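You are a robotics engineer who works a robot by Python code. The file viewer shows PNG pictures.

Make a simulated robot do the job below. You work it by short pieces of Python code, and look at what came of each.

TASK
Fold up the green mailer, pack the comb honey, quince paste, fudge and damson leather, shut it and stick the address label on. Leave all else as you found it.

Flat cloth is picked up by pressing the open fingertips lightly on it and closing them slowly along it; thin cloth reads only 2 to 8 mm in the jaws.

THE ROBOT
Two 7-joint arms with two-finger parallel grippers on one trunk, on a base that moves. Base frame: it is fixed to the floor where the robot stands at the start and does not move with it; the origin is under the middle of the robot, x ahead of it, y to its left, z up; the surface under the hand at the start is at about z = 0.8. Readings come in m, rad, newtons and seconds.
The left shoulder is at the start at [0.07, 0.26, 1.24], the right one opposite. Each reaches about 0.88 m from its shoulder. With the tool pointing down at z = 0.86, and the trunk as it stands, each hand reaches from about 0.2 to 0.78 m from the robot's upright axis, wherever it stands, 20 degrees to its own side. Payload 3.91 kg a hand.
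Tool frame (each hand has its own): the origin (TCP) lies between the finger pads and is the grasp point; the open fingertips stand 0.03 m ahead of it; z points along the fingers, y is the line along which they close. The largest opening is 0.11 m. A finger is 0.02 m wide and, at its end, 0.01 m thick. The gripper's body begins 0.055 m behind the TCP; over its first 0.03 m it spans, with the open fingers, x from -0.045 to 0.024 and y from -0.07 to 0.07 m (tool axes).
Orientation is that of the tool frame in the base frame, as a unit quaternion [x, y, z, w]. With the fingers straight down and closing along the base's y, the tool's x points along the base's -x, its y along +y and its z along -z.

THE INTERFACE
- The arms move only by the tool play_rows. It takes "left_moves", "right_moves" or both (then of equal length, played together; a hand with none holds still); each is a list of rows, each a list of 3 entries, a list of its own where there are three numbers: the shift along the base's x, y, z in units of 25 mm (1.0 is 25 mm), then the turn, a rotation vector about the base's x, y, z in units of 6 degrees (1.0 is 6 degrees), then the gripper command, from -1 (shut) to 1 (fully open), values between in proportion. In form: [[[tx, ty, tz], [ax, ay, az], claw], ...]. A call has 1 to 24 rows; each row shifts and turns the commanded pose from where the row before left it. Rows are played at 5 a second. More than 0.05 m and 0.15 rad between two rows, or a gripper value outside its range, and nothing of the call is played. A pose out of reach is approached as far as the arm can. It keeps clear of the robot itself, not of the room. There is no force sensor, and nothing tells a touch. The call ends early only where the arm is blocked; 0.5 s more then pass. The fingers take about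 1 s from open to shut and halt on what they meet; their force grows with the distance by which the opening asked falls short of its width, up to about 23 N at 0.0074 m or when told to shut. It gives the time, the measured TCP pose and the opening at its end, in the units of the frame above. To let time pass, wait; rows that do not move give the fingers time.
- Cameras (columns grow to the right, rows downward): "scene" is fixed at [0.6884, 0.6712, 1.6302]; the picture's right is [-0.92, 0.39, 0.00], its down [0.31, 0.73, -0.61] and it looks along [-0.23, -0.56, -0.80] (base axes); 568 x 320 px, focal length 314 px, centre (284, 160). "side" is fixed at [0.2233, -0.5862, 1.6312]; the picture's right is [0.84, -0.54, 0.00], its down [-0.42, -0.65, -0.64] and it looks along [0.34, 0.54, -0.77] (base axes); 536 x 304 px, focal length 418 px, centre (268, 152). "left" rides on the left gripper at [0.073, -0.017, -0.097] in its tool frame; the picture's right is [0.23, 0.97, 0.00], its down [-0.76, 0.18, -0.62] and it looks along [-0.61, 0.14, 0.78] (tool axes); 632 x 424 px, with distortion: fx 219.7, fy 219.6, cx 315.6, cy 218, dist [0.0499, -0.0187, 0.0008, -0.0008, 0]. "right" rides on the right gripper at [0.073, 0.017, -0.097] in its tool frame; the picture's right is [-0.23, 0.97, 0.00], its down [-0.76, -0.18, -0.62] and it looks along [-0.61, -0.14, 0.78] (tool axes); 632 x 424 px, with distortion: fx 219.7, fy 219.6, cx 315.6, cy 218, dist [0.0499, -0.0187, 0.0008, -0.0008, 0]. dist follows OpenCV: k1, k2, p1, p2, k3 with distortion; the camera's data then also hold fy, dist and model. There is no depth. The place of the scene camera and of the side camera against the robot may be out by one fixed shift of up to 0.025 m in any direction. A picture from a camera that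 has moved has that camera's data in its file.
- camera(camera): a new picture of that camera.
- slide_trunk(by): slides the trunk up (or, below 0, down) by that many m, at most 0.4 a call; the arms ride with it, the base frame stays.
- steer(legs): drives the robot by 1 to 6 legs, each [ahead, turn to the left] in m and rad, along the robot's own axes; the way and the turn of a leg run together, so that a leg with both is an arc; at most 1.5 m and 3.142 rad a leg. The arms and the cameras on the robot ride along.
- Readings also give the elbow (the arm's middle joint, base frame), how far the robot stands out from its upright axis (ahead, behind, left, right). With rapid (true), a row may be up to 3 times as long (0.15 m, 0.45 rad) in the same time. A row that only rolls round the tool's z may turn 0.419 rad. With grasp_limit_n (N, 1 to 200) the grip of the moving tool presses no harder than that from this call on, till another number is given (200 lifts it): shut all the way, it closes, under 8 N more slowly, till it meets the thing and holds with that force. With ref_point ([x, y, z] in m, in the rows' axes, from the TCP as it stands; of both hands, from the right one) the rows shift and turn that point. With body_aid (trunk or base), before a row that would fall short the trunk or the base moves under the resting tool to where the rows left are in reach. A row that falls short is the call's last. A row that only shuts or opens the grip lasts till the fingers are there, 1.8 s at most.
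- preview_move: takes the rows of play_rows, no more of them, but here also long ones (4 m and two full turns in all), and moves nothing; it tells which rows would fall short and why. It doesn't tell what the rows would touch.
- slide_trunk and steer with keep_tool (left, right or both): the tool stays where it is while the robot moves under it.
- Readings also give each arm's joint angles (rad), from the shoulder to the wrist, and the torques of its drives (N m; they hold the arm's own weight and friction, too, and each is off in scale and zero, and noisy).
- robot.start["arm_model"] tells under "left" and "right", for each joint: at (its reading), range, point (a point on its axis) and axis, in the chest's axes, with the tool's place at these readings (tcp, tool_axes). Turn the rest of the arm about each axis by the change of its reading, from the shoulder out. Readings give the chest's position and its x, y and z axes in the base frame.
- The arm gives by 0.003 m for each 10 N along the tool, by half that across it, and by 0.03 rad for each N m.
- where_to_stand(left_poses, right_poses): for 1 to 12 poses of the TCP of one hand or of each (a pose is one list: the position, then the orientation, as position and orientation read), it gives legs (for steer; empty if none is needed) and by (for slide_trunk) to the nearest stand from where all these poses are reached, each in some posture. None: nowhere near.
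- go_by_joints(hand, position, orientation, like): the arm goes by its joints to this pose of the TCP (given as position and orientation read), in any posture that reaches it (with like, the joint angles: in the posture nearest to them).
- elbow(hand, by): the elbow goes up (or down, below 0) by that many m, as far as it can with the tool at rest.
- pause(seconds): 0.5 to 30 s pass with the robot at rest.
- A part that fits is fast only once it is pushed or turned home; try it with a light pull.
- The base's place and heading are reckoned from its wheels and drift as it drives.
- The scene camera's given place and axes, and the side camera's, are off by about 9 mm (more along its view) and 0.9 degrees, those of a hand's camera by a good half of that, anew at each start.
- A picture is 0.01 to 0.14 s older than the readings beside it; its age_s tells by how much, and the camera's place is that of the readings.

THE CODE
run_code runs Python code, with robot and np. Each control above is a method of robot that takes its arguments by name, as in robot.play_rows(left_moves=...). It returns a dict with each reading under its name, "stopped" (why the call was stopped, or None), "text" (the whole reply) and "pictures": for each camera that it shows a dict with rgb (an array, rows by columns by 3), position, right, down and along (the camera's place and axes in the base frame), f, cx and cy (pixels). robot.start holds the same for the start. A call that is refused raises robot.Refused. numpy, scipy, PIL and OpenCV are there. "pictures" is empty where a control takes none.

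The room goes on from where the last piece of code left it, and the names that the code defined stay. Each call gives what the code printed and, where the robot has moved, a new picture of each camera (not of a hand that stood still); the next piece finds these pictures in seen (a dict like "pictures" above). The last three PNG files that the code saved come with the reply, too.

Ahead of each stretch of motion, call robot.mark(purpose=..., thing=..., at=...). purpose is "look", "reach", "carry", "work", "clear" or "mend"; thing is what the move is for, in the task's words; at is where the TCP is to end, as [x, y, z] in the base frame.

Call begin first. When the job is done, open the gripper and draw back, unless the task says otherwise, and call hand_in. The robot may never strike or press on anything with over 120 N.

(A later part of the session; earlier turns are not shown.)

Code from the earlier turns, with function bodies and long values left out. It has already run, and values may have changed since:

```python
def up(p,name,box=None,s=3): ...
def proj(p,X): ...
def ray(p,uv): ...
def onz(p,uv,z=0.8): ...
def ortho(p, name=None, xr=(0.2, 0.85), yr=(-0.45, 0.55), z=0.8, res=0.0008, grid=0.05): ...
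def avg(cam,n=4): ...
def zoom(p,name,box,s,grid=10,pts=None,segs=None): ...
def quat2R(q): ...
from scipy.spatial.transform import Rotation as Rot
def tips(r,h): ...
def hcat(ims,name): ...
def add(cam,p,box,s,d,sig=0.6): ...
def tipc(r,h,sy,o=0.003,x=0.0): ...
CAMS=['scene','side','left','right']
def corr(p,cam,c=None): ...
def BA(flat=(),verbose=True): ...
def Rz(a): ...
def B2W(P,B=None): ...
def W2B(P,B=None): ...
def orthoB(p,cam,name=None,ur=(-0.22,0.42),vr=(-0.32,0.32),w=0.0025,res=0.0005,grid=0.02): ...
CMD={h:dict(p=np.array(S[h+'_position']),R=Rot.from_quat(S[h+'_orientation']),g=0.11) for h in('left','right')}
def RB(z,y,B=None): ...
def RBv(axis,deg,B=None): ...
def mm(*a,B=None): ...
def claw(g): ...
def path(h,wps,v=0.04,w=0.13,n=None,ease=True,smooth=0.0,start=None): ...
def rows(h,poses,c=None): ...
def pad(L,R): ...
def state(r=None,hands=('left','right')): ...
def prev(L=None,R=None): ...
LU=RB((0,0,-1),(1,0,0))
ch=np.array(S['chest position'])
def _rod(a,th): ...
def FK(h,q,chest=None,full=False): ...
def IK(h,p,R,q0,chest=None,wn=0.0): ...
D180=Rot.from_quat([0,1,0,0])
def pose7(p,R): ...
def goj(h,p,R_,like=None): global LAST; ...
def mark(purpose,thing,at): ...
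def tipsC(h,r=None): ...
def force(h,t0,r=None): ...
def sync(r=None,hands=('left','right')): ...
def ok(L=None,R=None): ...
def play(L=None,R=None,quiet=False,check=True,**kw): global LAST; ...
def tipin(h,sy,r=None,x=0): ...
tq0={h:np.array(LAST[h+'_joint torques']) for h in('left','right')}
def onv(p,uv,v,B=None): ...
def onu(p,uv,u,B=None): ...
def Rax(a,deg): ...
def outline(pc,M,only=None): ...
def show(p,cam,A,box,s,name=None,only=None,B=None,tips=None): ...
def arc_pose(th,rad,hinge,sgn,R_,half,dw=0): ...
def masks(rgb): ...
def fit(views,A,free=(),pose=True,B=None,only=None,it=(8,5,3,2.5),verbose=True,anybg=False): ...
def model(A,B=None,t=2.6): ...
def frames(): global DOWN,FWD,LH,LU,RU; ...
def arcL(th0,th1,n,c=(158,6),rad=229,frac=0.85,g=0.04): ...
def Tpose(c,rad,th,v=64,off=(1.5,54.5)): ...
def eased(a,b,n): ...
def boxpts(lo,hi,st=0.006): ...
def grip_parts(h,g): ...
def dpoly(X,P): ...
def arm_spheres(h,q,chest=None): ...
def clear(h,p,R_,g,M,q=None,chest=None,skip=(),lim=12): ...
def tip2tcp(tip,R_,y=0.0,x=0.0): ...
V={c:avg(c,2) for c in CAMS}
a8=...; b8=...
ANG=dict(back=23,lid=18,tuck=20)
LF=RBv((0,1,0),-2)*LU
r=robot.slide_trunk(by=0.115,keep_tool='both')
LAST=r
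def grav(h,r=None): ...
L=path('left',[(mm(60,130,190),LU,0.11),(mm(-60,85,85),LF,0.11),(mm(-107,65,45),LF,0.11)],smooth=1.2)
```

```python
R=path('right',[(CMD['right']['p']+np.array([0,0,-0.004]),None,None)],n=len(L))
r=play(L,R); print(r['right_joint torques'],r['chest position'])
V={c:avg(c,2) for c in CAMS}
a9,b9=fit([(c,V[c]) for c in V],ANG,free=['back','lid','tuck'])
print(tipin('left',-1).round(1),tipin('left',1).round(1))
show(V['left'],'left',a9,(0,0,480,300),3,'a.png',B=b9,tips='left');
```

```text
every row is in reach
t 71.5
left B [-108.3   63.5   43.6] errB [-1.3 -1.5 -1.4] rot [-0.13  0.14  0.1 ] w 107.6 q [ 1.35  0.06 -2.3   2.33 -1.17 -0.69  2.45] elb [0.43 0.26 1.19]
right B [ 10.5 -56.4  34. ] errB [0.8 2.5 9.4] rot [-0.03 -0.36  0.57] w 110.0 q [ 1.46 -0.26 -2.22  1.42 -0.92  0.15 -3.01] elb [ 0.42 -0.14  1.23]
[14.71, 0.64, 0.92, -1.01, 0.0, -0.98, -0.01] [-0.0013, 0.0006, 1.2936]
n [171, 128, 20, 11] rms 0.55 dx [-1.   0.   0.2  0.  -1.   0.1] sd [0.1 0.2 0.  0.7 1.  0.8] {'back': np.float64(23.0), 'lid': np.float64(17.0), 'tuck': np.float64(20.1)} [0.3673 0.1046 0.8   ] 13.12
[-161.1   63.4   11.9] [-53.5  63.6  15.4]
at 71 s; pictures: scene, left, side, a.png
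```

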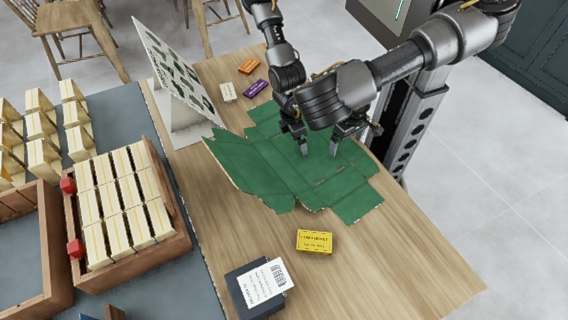

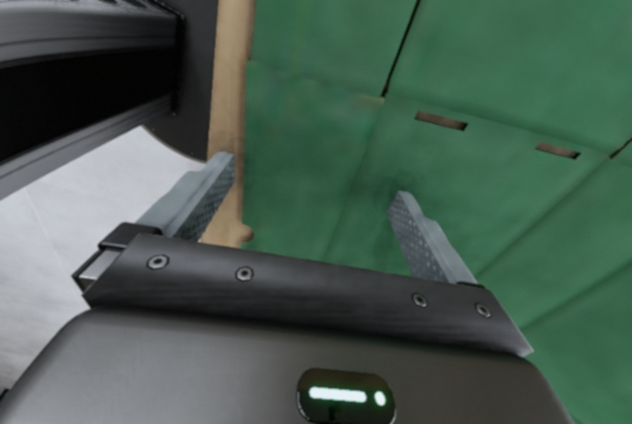

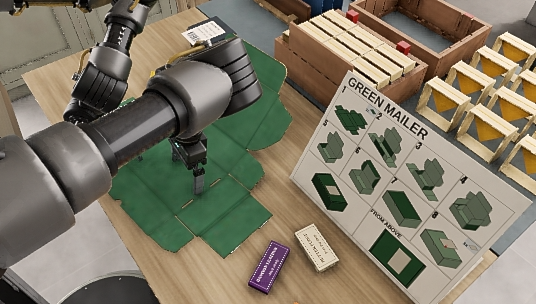

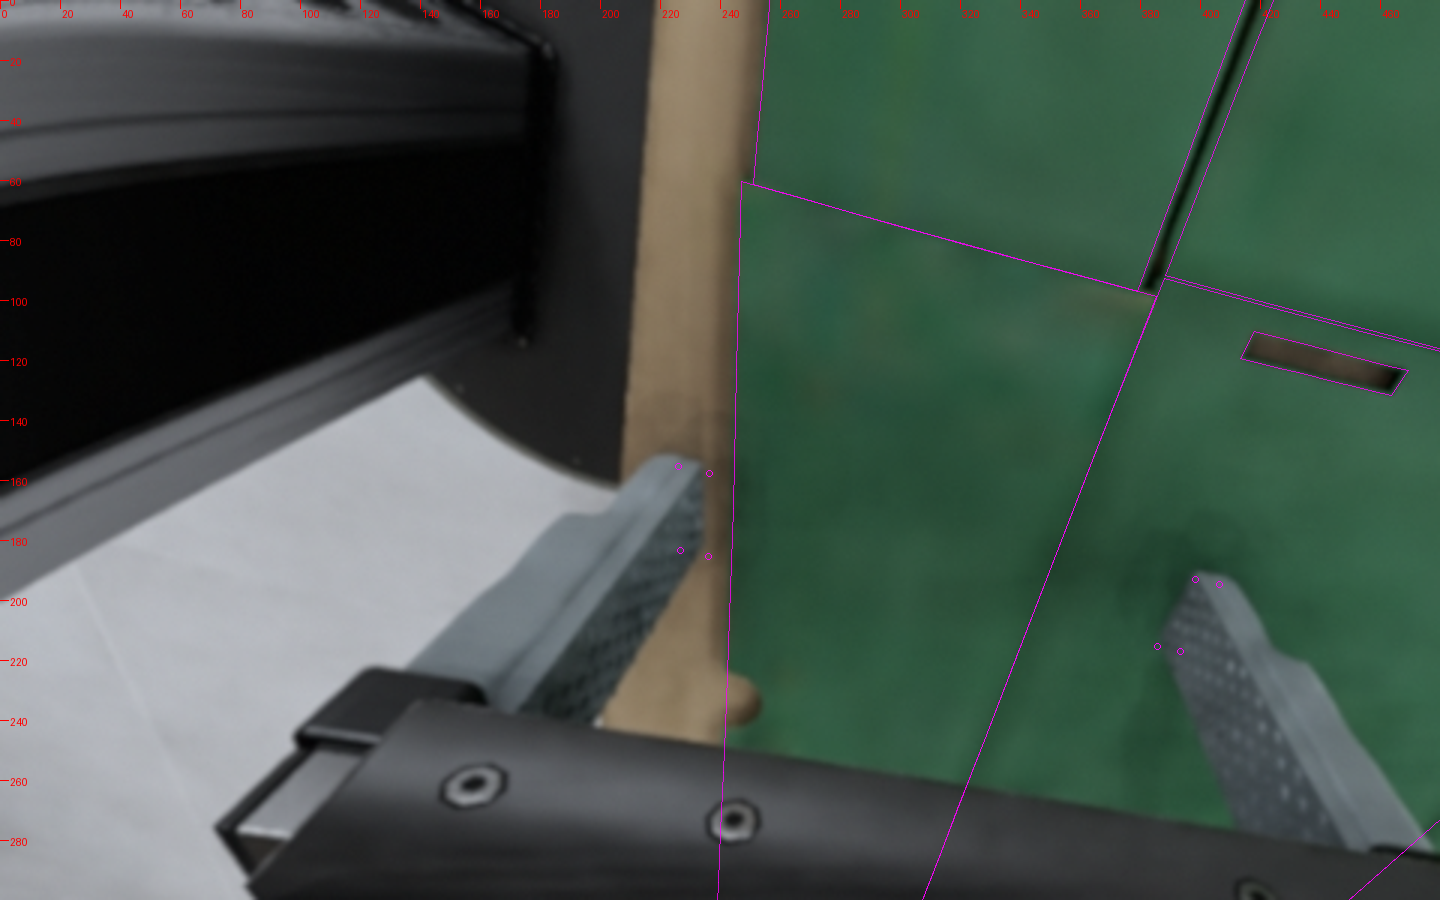

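```python
BOX=b9; frames(); LF=RBv((0,1,0),-2)*LU
mark('work','green mailer: fold the front wall up',mm(-10,65,72))
r=play([(mm(-107,65,37),LF,0.11),(mm(-107,65,32.5),LF,0.11),(mm(-107,65,31.5),LF,0.11)],None,check=False)
tq0['left']=np.array(r['left_joint torques']); print(tipin('left',-1).round(1))
r=play([(mm(-107,65,31.5),LF,0.04)],None,check=False,grasp_limit_n=6)
print(force('left',tq0['left']),tipin('left',-1).round(1))
if r['left_gripper_width']>0.085:
    L=[(mm(-107+0.45*76*(1-np.cos(np.radians(th))),65,31.5+76*np.sin(np.radians(th))),LF,0.04) for th in eased(0,52,14)]
    r=play(L,None,check=False)
    print(force('left',tq0['left']),tipin('left',-1).round(1))
```

```text
t 72.7
left B [-108.1   63.9   30.6] errB [-1.1 -1.1 -0.9] rot [-0.09  0.46 -0.05] w 109.2 q [ 1.29  0.1  -2.27  2.29 -1.2  -0.7   2.4 ] elb [0.43 0.28 1.17]
right B [ 11.4 -56.5  34. ] errB [0.9 2.5 9.4] rot [-0.03 -0.36  0.57] w 110.0 q [ 1.46 -0.26 -2.22  1.42 -0.92  0.15 -3.01] elb [ 0.42 -0.14  1.24]
[-161.9   63.9   -0.9]
t 77.9
left B [-111.2   64.7   30.9] errB [-4.2 -0.3 -0.6] rot [-0.12  0.3   0.11] w 92.4 q [ 1.28  0.1  -2.27  2.3  -1.21 -0.71  2.41] elb [0.43 0.28 1.17]
right B [ 11.3 -56.5  34. ] errB [0.8 2.4 9.4] rot [ 0.   -0.61  0.33] w 110.0 q [ 1.46 -0.26 -2.22  1.42 -0.92  0.15 -3.01] elb [ 0.43 -0.14  1.23]
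(array([-9. ,  0.4,  2.4]), array([ 3.75,  0.93, -0.38, -3.16, -2.05, -0.85,  0.07])) [-156.5   64.6   -0.5]
t 81.6
left B [-96.3  65.4  90.6] errB [-2.4  0.4 -0.8] rot [-0.08 -0.11 -0.12] w 61.3 q [ 1.44  0.07 -2.22  2.45 -1.26 -0.6   2.56] elb [0.44 0.26 1.23]
right B [ 12.6 -57.7  33.4] errB [2.2 1.2 8.8] rot [-0.07 -0.35  0.11] w 110.0 q [ 1.46 -0.26 -2.22  1.42 -0.92  0.15 -3.  ] elb [ 0.43 -0.14  1.23]
(array([-4.2,  1. , -3.6]), array([ 2.62,  0.18,  0.47, -0.95, -0.56, -0.26,  0.06])) [-125.8   65.4   59.5]
at 82 s; pictures: scene, left, side
```

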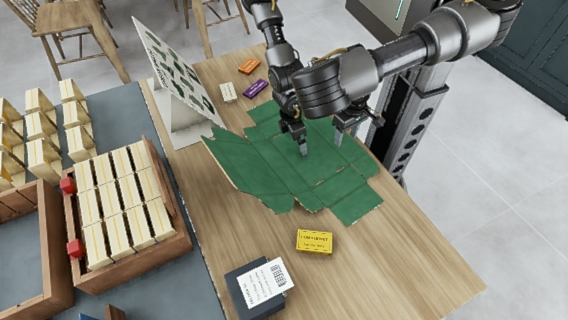

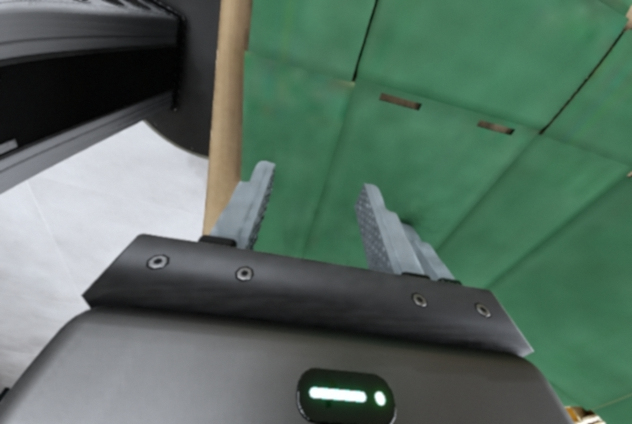

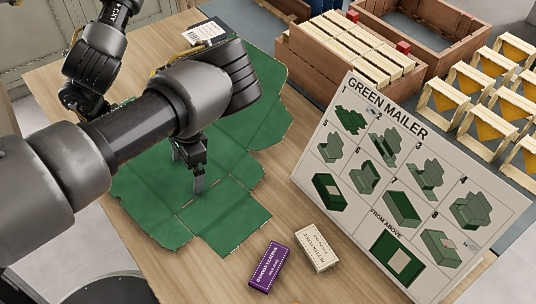

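```python
V={c:avg(c,2) for c in CAMS}
a10,b10=fit([(c,V[c]) for c in V],dict(ANG,front=12),free=['front','back','lid','tuck','efL','efR'],it=(12,8,5,3,2.5))
show(V['left'],'left',a10,(100,0,480,300),3,'a.png',B=b10); show(V['side'],'side',a10,(70,90,300,270),6,'b.png',B=b10);
r=robot.camera(camera='left'); print(r['text'])
```

```text
n [168, 127, 22, 11] rms 0.51 dx [ 0.6 -0.2 -0.5 -3.   0.  -1.1 -0.4 -0.9 -1.2] sd [0.1 0.2 0.1 0.7 0.6 0.9 0.8 2.4 0.4] {'back': np.float64(23.0), 'lid': np.float64(16.9), 'tuck': np.float64(19.6), 'front': np.float64(9.0), 'efL': np.float64(-0.9), 'efR': np.float64(-1.2)} [0.3679 0.1045 0.8   ] 12.6
taken
at 83 s; pictures: a.png, b.png
```

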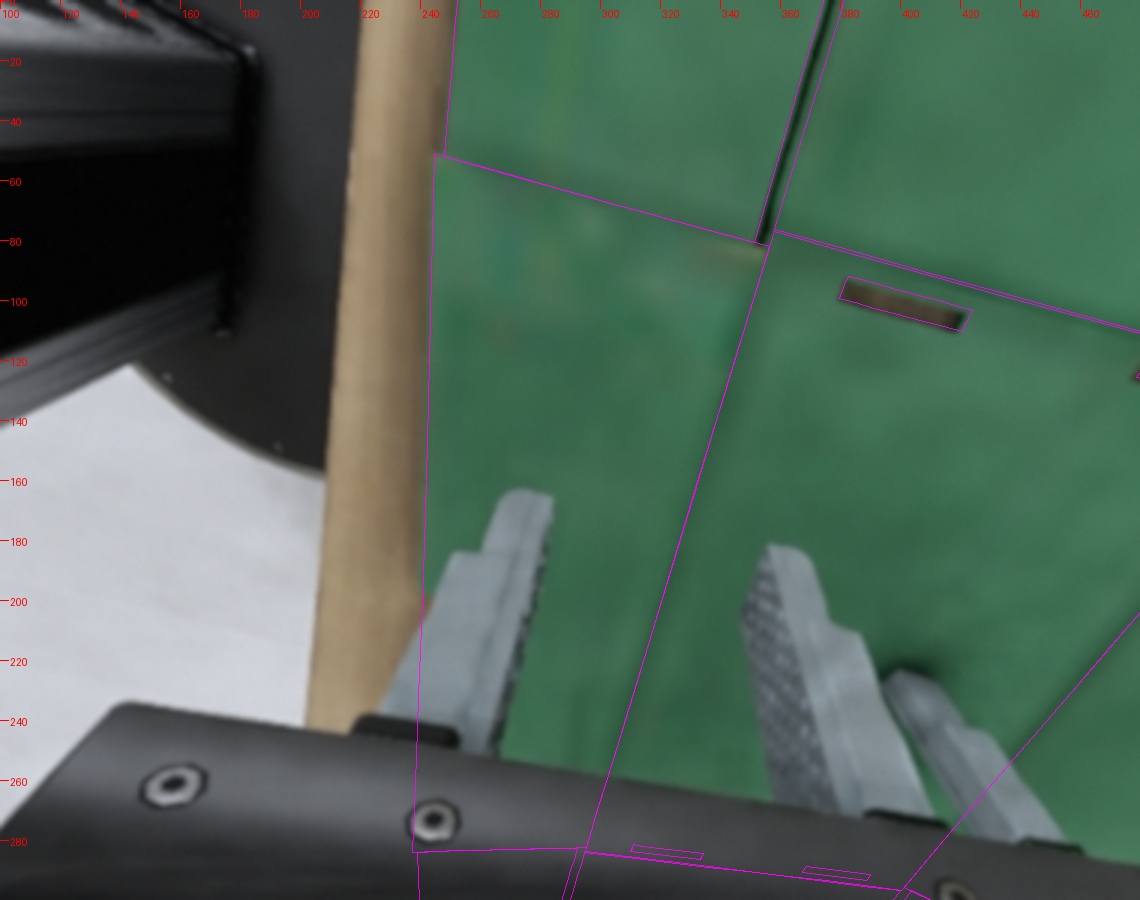

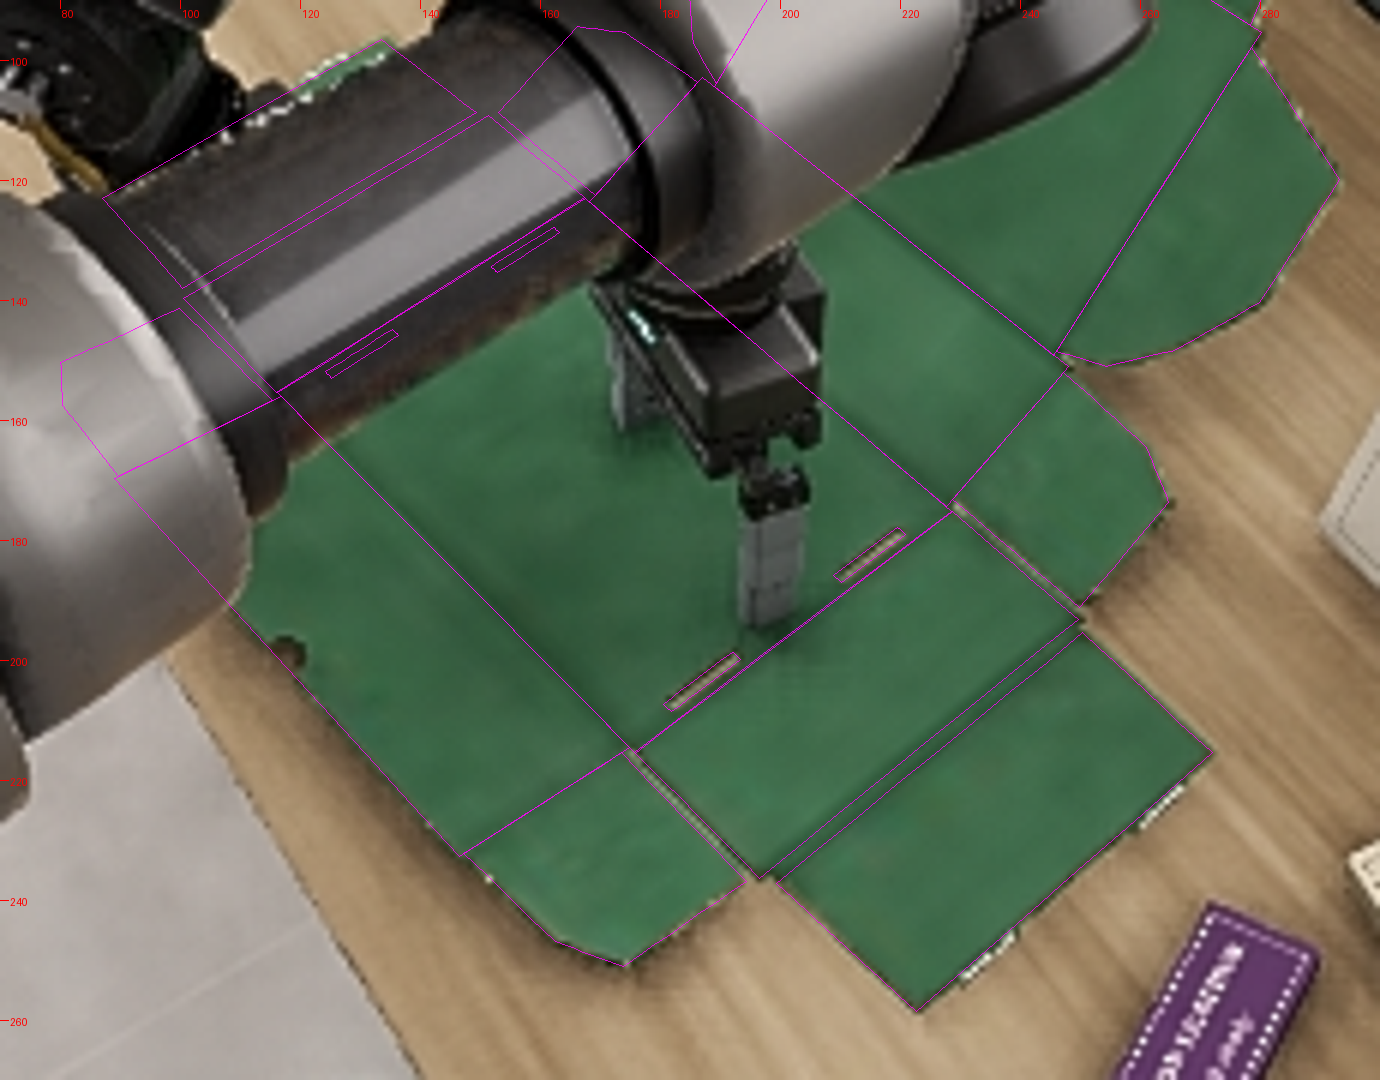

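```python
BOX=b10; frames(); ANG=dict(front=9,back=23,lid=17,tuck=20)
mark('mend','green mailer: take the front wall edge again',mm(-108,78,33))
D178=Rot.from_rotvec([0,0,np.radians(-1)])*D180
CMD['left']['g']=0.04
L=path('left',[(mm(-108,78,75),LU,0.11),(mm(-108,78,55),LU,0.11),(mm(-108,78,34.5),LU,0.11)],n=8)
pr=W2B(CMD['right']['p'])*1000
R=path('right',[(mm(pr[0],pr[1],38),None,None),(mm(34,-56,37),D178,None),(mm(34,-56,25),D178,None)],v=0.012,w=0.06,n=8)
r=play(L,R,grasp_limit_n=200); print(r['right_joint torques'])
print(tipin('left',-1).round(1),tipin('right',-1).round(1),tipin('right',1).round(1))
V={c:avg(c,1) for c in CAMS}
a10,b10=fit([(c,V[c]) for c in V],ANG,free=['front','back','lid','tuck'])
show(V['left'],'left',a10,(100,0,480,300),3,'a.png',B=b10,tips='left');
```

```text
every row is in reach
t 84.8
left B [-110.7   78.6   33.1] errB [-2.7  0.6 -1.4] rot [ 0.23 -0.11  0.06] w 110.1 q [ 1.27  0.17 -2.25  2.31 -1.2  -0.7   2.33] elb [0.42 0.3  1.16]
right B [ 32.1 -55.2  32.5] errB [-1.9  0.8  7.5] rot [-0.14 -0.09  0.31] w 109.9 q [ 1.47 -0.29 -2.24  1.44 -0.92 -0.02 -2.94] elb [ 0.42 -0.13  1.24]
[18.92, -0.62, 4.1, -2.44, 0.44, -0.58, -0.04]
[-165.7   78.7    3. ] [  19.6 -108.7    2.6] [44.8 -1.8  2.4]
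n [172, 130, 19, 6] rms 0.57 dx [ 0.7 -0.1 -0.1 -1.7 -0.1  0.2 -0.2] sd [0.1 0.2 0.1 0.6 0.6 1.  0.8] {'front': np.float64(7.3), 'back': np.float64(22.9), 'lid': np.float64(17.2), 'tuck': np.float64(19.8)} [0.3686 0.1046 0.8   ] 12.53
at 85 s; pictures: scene, right, left, side, a.png
```

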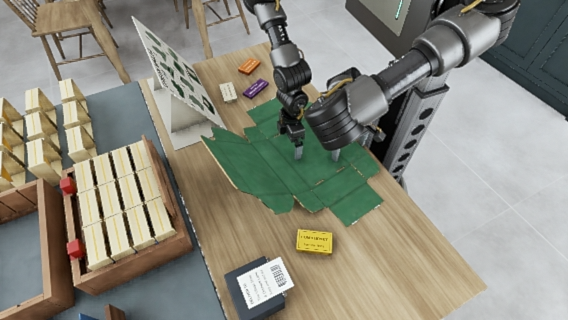

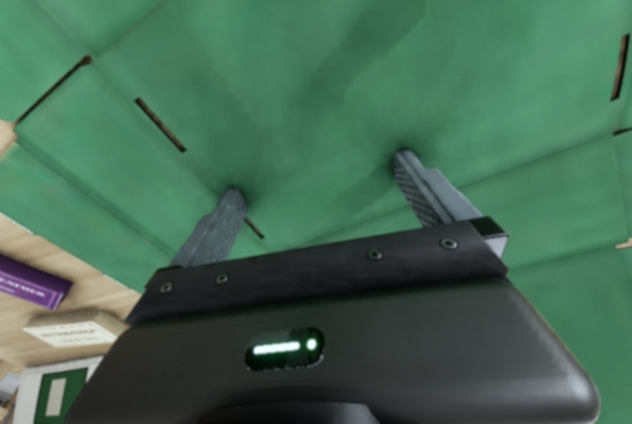

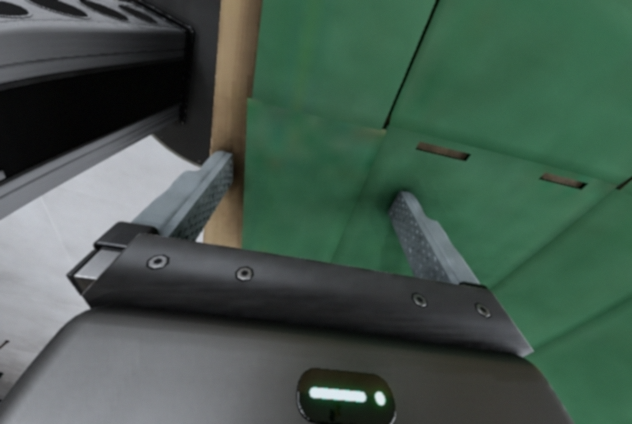

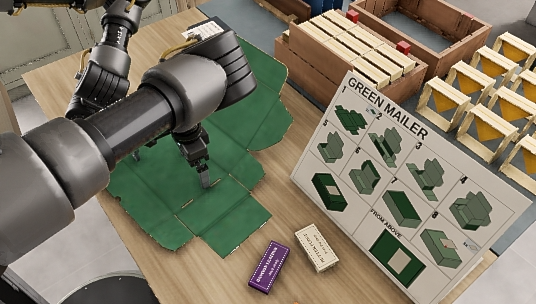

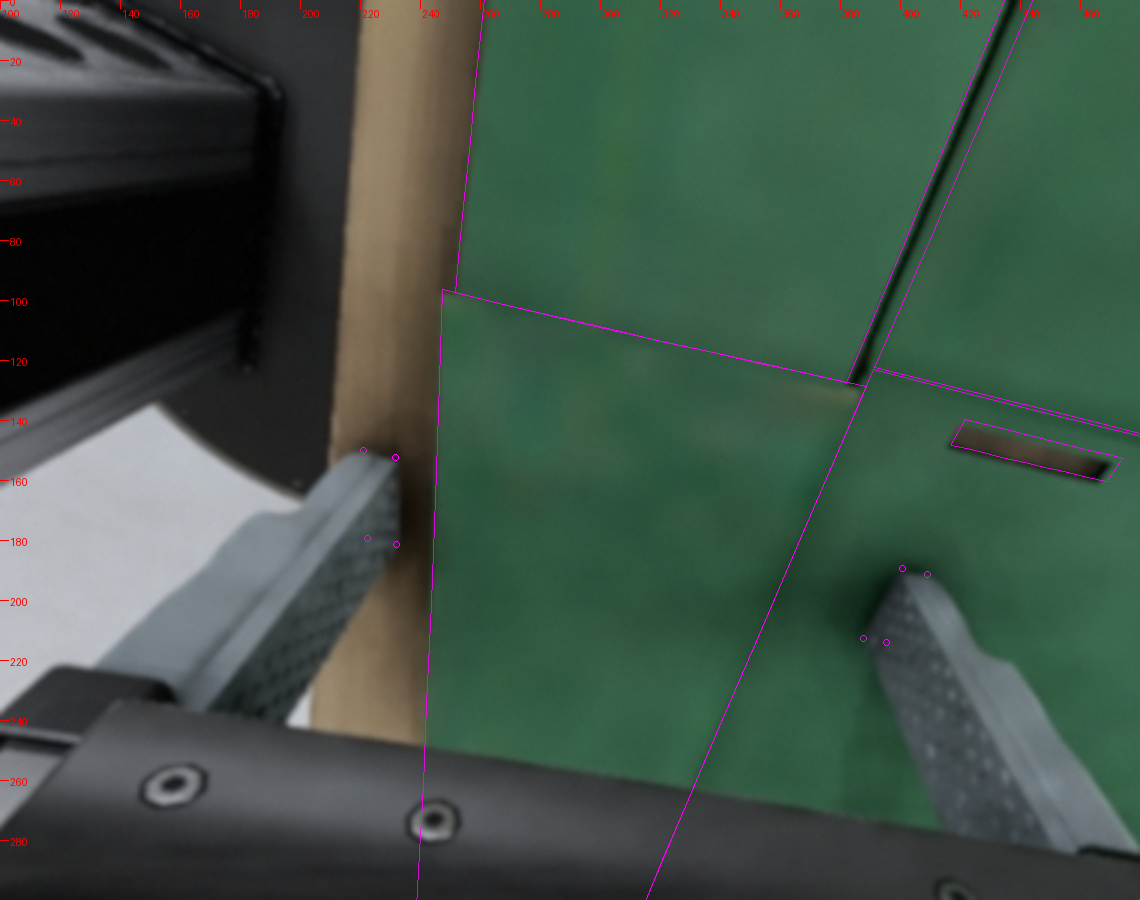

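```python
BOX=b10; frames(); LF=RBv((0,1,0),-2)*LU
mark('work','green mailer: fold the front wall up',mm(-8,78,48))
r=play([(mm(-107,78,34.3),LF,0.11),(mm(-107,78,34.3),LF,0.04)],None,check=False,grasp_limit_n=6)
print(tipin('left',-1).round(1))
s0=np.sin(np.radians(7.3))
L=[(mm(-107+0.55*76*(1-np.cos(np.radians(th))),78,34.3+76*(np.sin(np.radians(th))-s0)),LF,0.04) for th in eased(7.3,66,14)]
r=play(L,None,check=False)
print(force('left',tq0['left']),tipin('left',-1).round(1))
```

```text
t 90.1
left B [-111.2   78.7   33.1] errB [-4.2  0.7 -1.2] rot [-0.1   0.3  -0.19] w 72.0 q [ 1.27  0.14 -2.28  2.32 -1.21 -0.74  2.38] elb [0.42 0.29 1.17]
right B [ 34.4 -54.7  32.8] errB [1.  1.1 7.8] rot [ 0.03 -0.36 -0.03] w 109.8 q [ 1.47 -0.29 -2.25  1.43 -0.92 -0.02 -2.94] elb [ 0.42 -0.13  1.24]
[-146.3   78.8    2. ]
t 94.4
left B [-86.   78.2  93.9] errB [-3.8  0.2 -0.2] rot [0.03 0.12 0.23] w 41.0 q [ 1.45  0.16 -2.21  2.45 -1.24 -0.59  2.46] elb [0.44 0.29 1.23]
right B [ 34.7 -54.5  32.8] errB [1.3 1.3 7.8] rot [-0.08 -0.33 -0.15] w 109.7 q [ 1.47 -0.3  -2.25  1.43 -0.92 -0.02 -2.94] elb [ 0.42 -0.13  1.24]
(array([-9.7,  1.6, -0.6]), array([ 4.24,  0.94,  0.62, -3.09, -1.35, -0.77,  0.06])) [-105.5   78.2   63.2]
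at 94 s; pictures: scene, left, side
```

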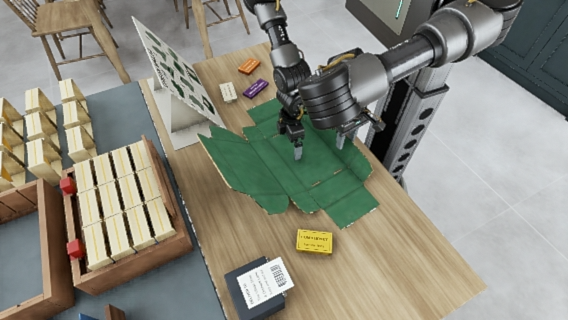

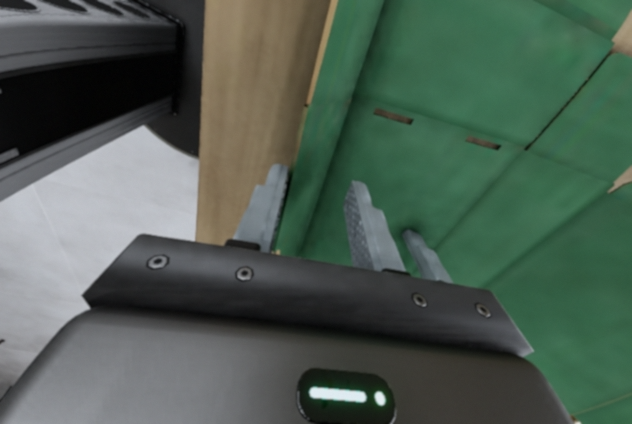

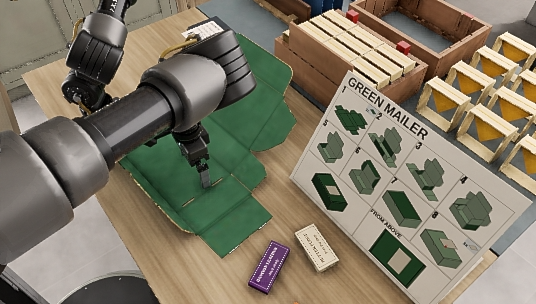

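```python
V={c:avg(c,1) for c in CAMS}
a11,b11=fit([(c,V[c]) for c in V],dict(ANG,front=66),free=['front','back','lid','tuck'],it=(14,10,8,5,3,2.5))
show(V['left'],'left',a11,(150,0,632,300),3,'a.png',B=b11,tips='left'); show(V['side'],'side',a11,(70,20,310,270),5,'b.png',B=b11);
print(W2B(LAST['left_position'],b11)*1000, W2B(LAST['right_position'],b11)*1000)
```

```text
n [170, 141, 9, 10] rms 0.64 dx [ 8.6 -0.6 -1.9 -2.  -1.3  2.1 -1. ] sd [0.3 0.2 0.1 0.3 0.6 1.  0.8] {'front': np.float64(64.0), 'back': np.float64(21.7), 'lid': np.float64(19.1), 'tuck': np.float64(19.0)} [0.3771 0.1058 0.8   ] 10.64
[-97.13706184  75.73975884  93.9       ] [ 27.94182413 -52.97590564  32.8       ]
at 94 s; pictures: a.png, b.png
```

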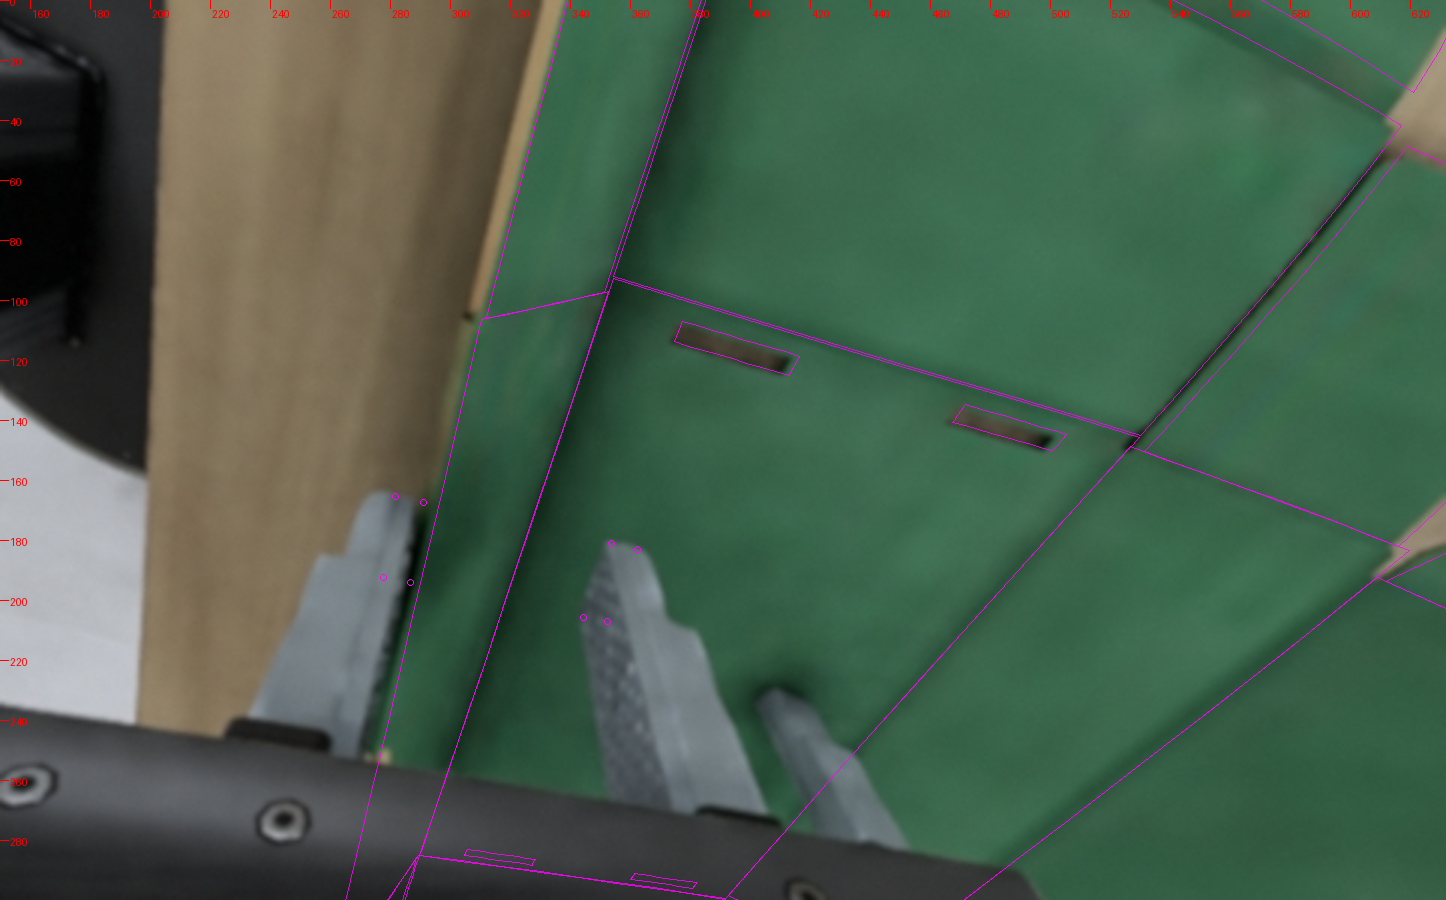

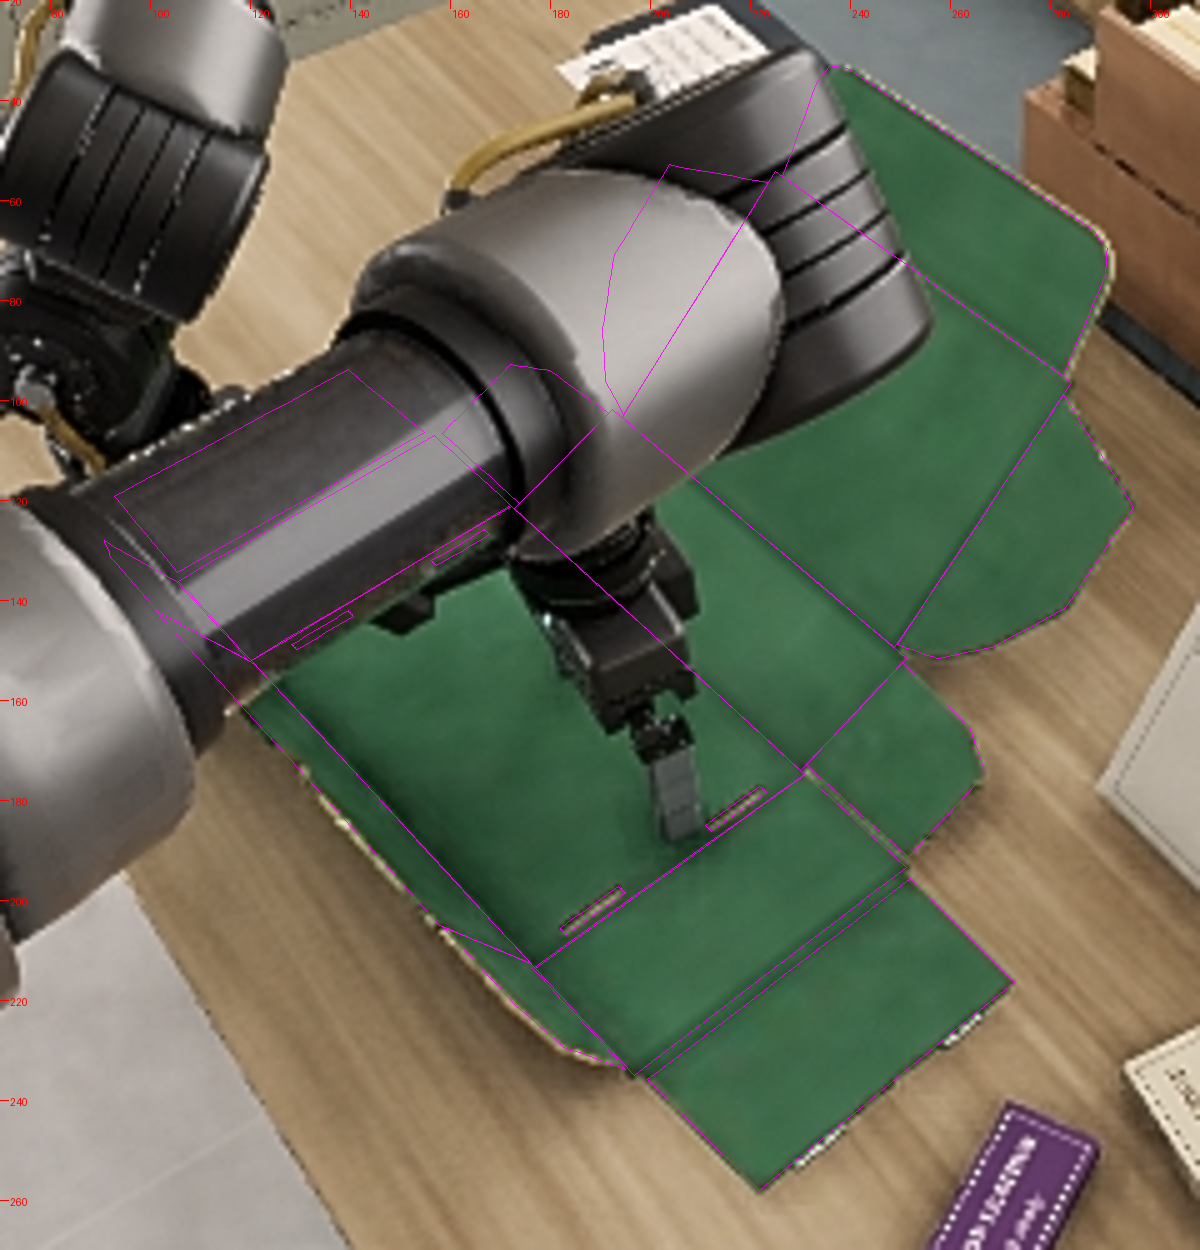

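```python
BOX=b11; frames(); LF=RBv((0,1,0),-2)*LU
def ftip(th,r_):
    t=np.radians(th); return np.array([-81-r_*np.cos(t)-3*np.sin(t),2.6+r_*np.sin(t)-3*np.cos(t)])
def fpose(u,w,g=0.04,v=76,R_=None):
    R_=R_ or LU; return (tip2tcp(mm(u,v,w),R_,y=-g/2),R_,g)
L=[]
for th,w in[(69,65),(76,67),(84,66)]:
    L.append(fpose(ftip(th,76)[0]+3,w,R_=LF))
for th,r_ in[(92,61),(100,58)]+[(t,57) for t in(109,118,127,136,145,153,159,162)]:
    t=ftip(th,r_); L.append(fpose(t[0]+2*np.sin(np.radians(th)),t[1]+1.5*np.cos(np.radians(th))))
r=play(L,None,grasp_limit_n=200)
print(force('left',tq0['left']),tipin('left',-1).round(1))
V={c:avg(c,1) for c in('left','side','scene')}
```

```text
every row is in reach
t 97.4
left B [-11.9  74.9  59.4] errB [-4.8 -1.1  7.8] rot [ 0.14  1.45 -0.25] w 42.1 q [ 1.43  0.39 -2.13  2.12 -1.09 -0.39  1.84] elb [0.43 0.38 1.23]
right B [ 27.7 -53.   32.8] errB [1.1 1.3 7.8] rot [-0.25 -0.65  0.08] w 109.7 q [ 1.47 -0.3  -2.25  1.43 -0.92 -0.02 -2.94] elb [ 0.42 -0.13  1.24]
(array([-14.3,   3.6,  21.3]), array([ 0.65,  0.69, -1.14, -7.54, -0.3 , -2.03,  0.07])) [-33.7  75.1  29.9]
at 99 s; pictures: scene, left, side
```

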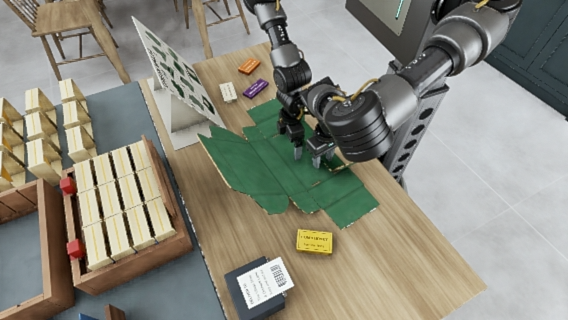

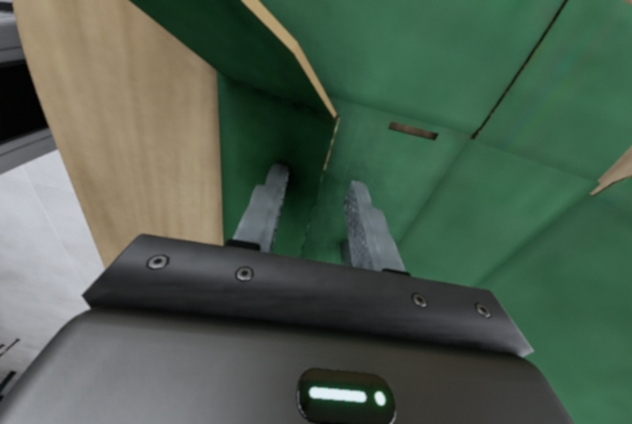

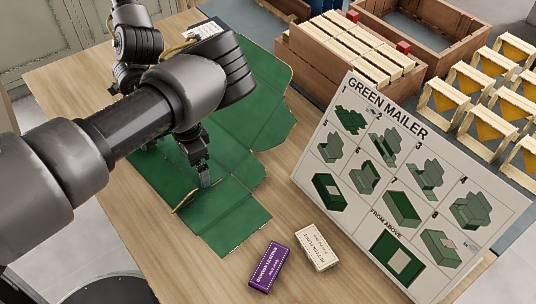

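```python
show(V['left'],'left',dict(ANG,front=148),(100,0,520,300),3,'a.png'); 
i1=zoom(V['side'],None,(130,140,270,270),6); i2=zoom(V['scene'],None,(270,80,390,230),6); hcat([i1,i2],'b.png')
p=avg('right',1); zoom(p,'c.png',(0,0,632,300),2.3);
```

```text
at 99 s; pictures: a.png, b.png, c.png
```

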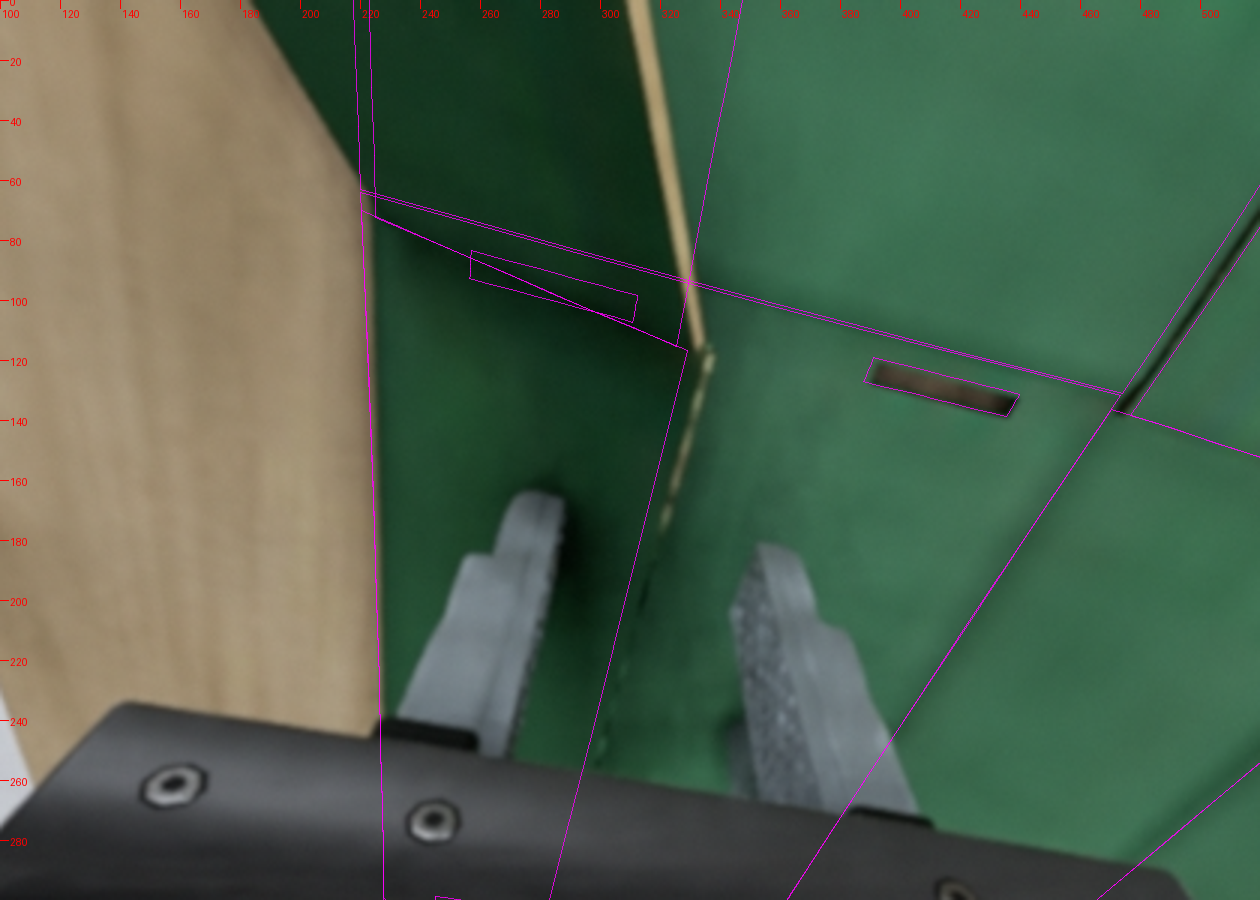

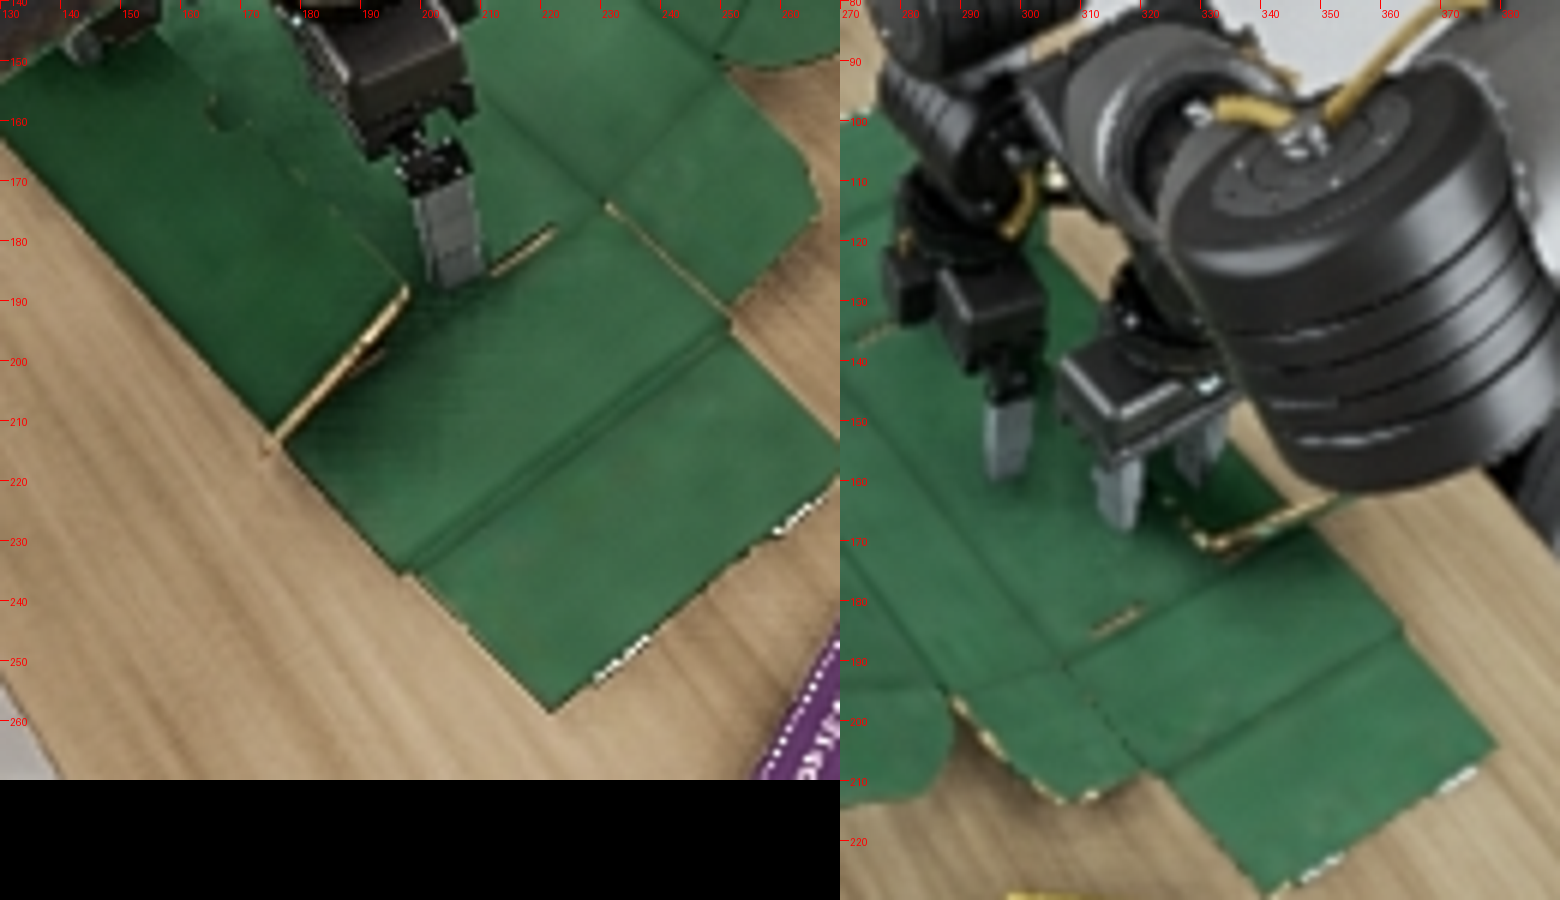

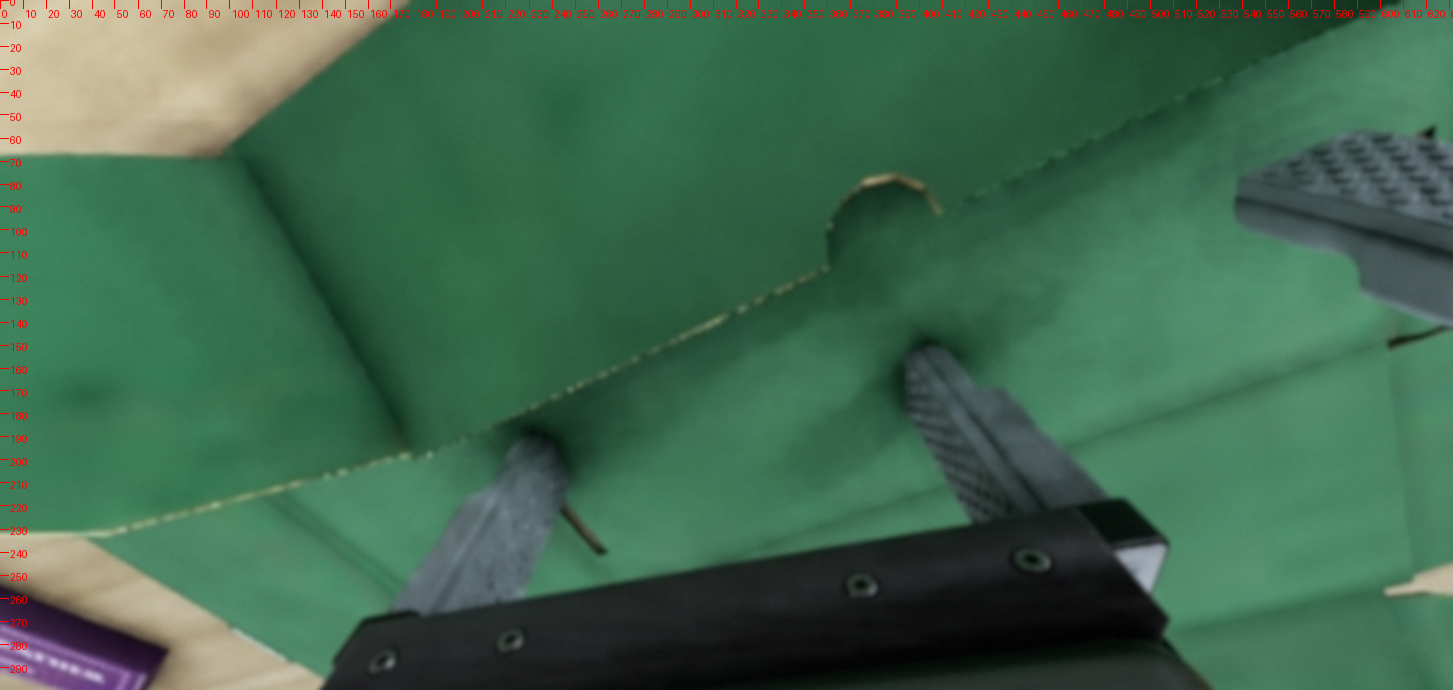

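```python
L=[]
for th,r_ in[(150,58),(138,58),(125,58),(112,58),(100,58),(90,58)]:
    t=ftip(th,r_); L.append(fpose(t[0],t[1]))
L+=[fpose(-98,60,0.06),fpose(-112,60,0.08),fpose(-122,60,0.09)]
r=play(L,None)
print(force('left',tq0['left']),tipin('left',-1).round(1))
V={c:avg(c,1) for c in CAMS}
a12,b12=fit([(c,V[c]) for c in V],dict(ANG,front=75,efL=-10,efR=-10),free=['front','back','lid','tuck','efL','efR'],it=(14,10,8,5,3,2.5))
show(V['left'],'left',a12,(150,0,632,300),3,'a.png',B=b12,tips='left'); show(V['side'],'side',a12,(70,20,310,270),5,'b.png',B=b12);
```

```text
every row is in reach
t 101.3
left B [-78.3  75.7  87.5] errB [-1.3 -0.3 -2.5] rot [ 0.06 -0.25  0.07] w 89.4 q [ 1.44  0.25 -2.17  2.38 -1.2  -0.54  2.26] elb [0.44 0.33 1.23]
right B [ 27.9 -53.1  32.8] errB [1.3 1.3 7.8] rot [-0.07 -0.34 -0.03] w 109.8 q [ 1.47 -0.29 -2.25  1.44 -0.92 -0.02 -2.94] elb [ 0.42 -0.13  1.24]
(array([-4.5,  0.5, -3.9]), array([ 2.72,  0.73,  1.04, -1.11, -0.31, -0.34,  0.02])) [-122.9   75.6   57.3]
n [183, 146, 10, 16] rms 0.7 dx [ -0.1   0.1  -0.3   6.9   0.3  -0.1  -0.1 -18.4   8. ] sd [0.2 0.2 0.1 0.2 0.6 1.  0.8 0.6 0.5] {'front': np.float64(81.9), 'back': np.float64(23.3), 'lid': np.float64(16.9), 'tuck': np.float64(19.9), 'efL': np.float64(-28.4), 'efR': np.float64(-2.0)} [0.3769 0.1059 0.8   ] 10.32
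at 101 s; pictures: scene, left, side, a.png, b.png
```

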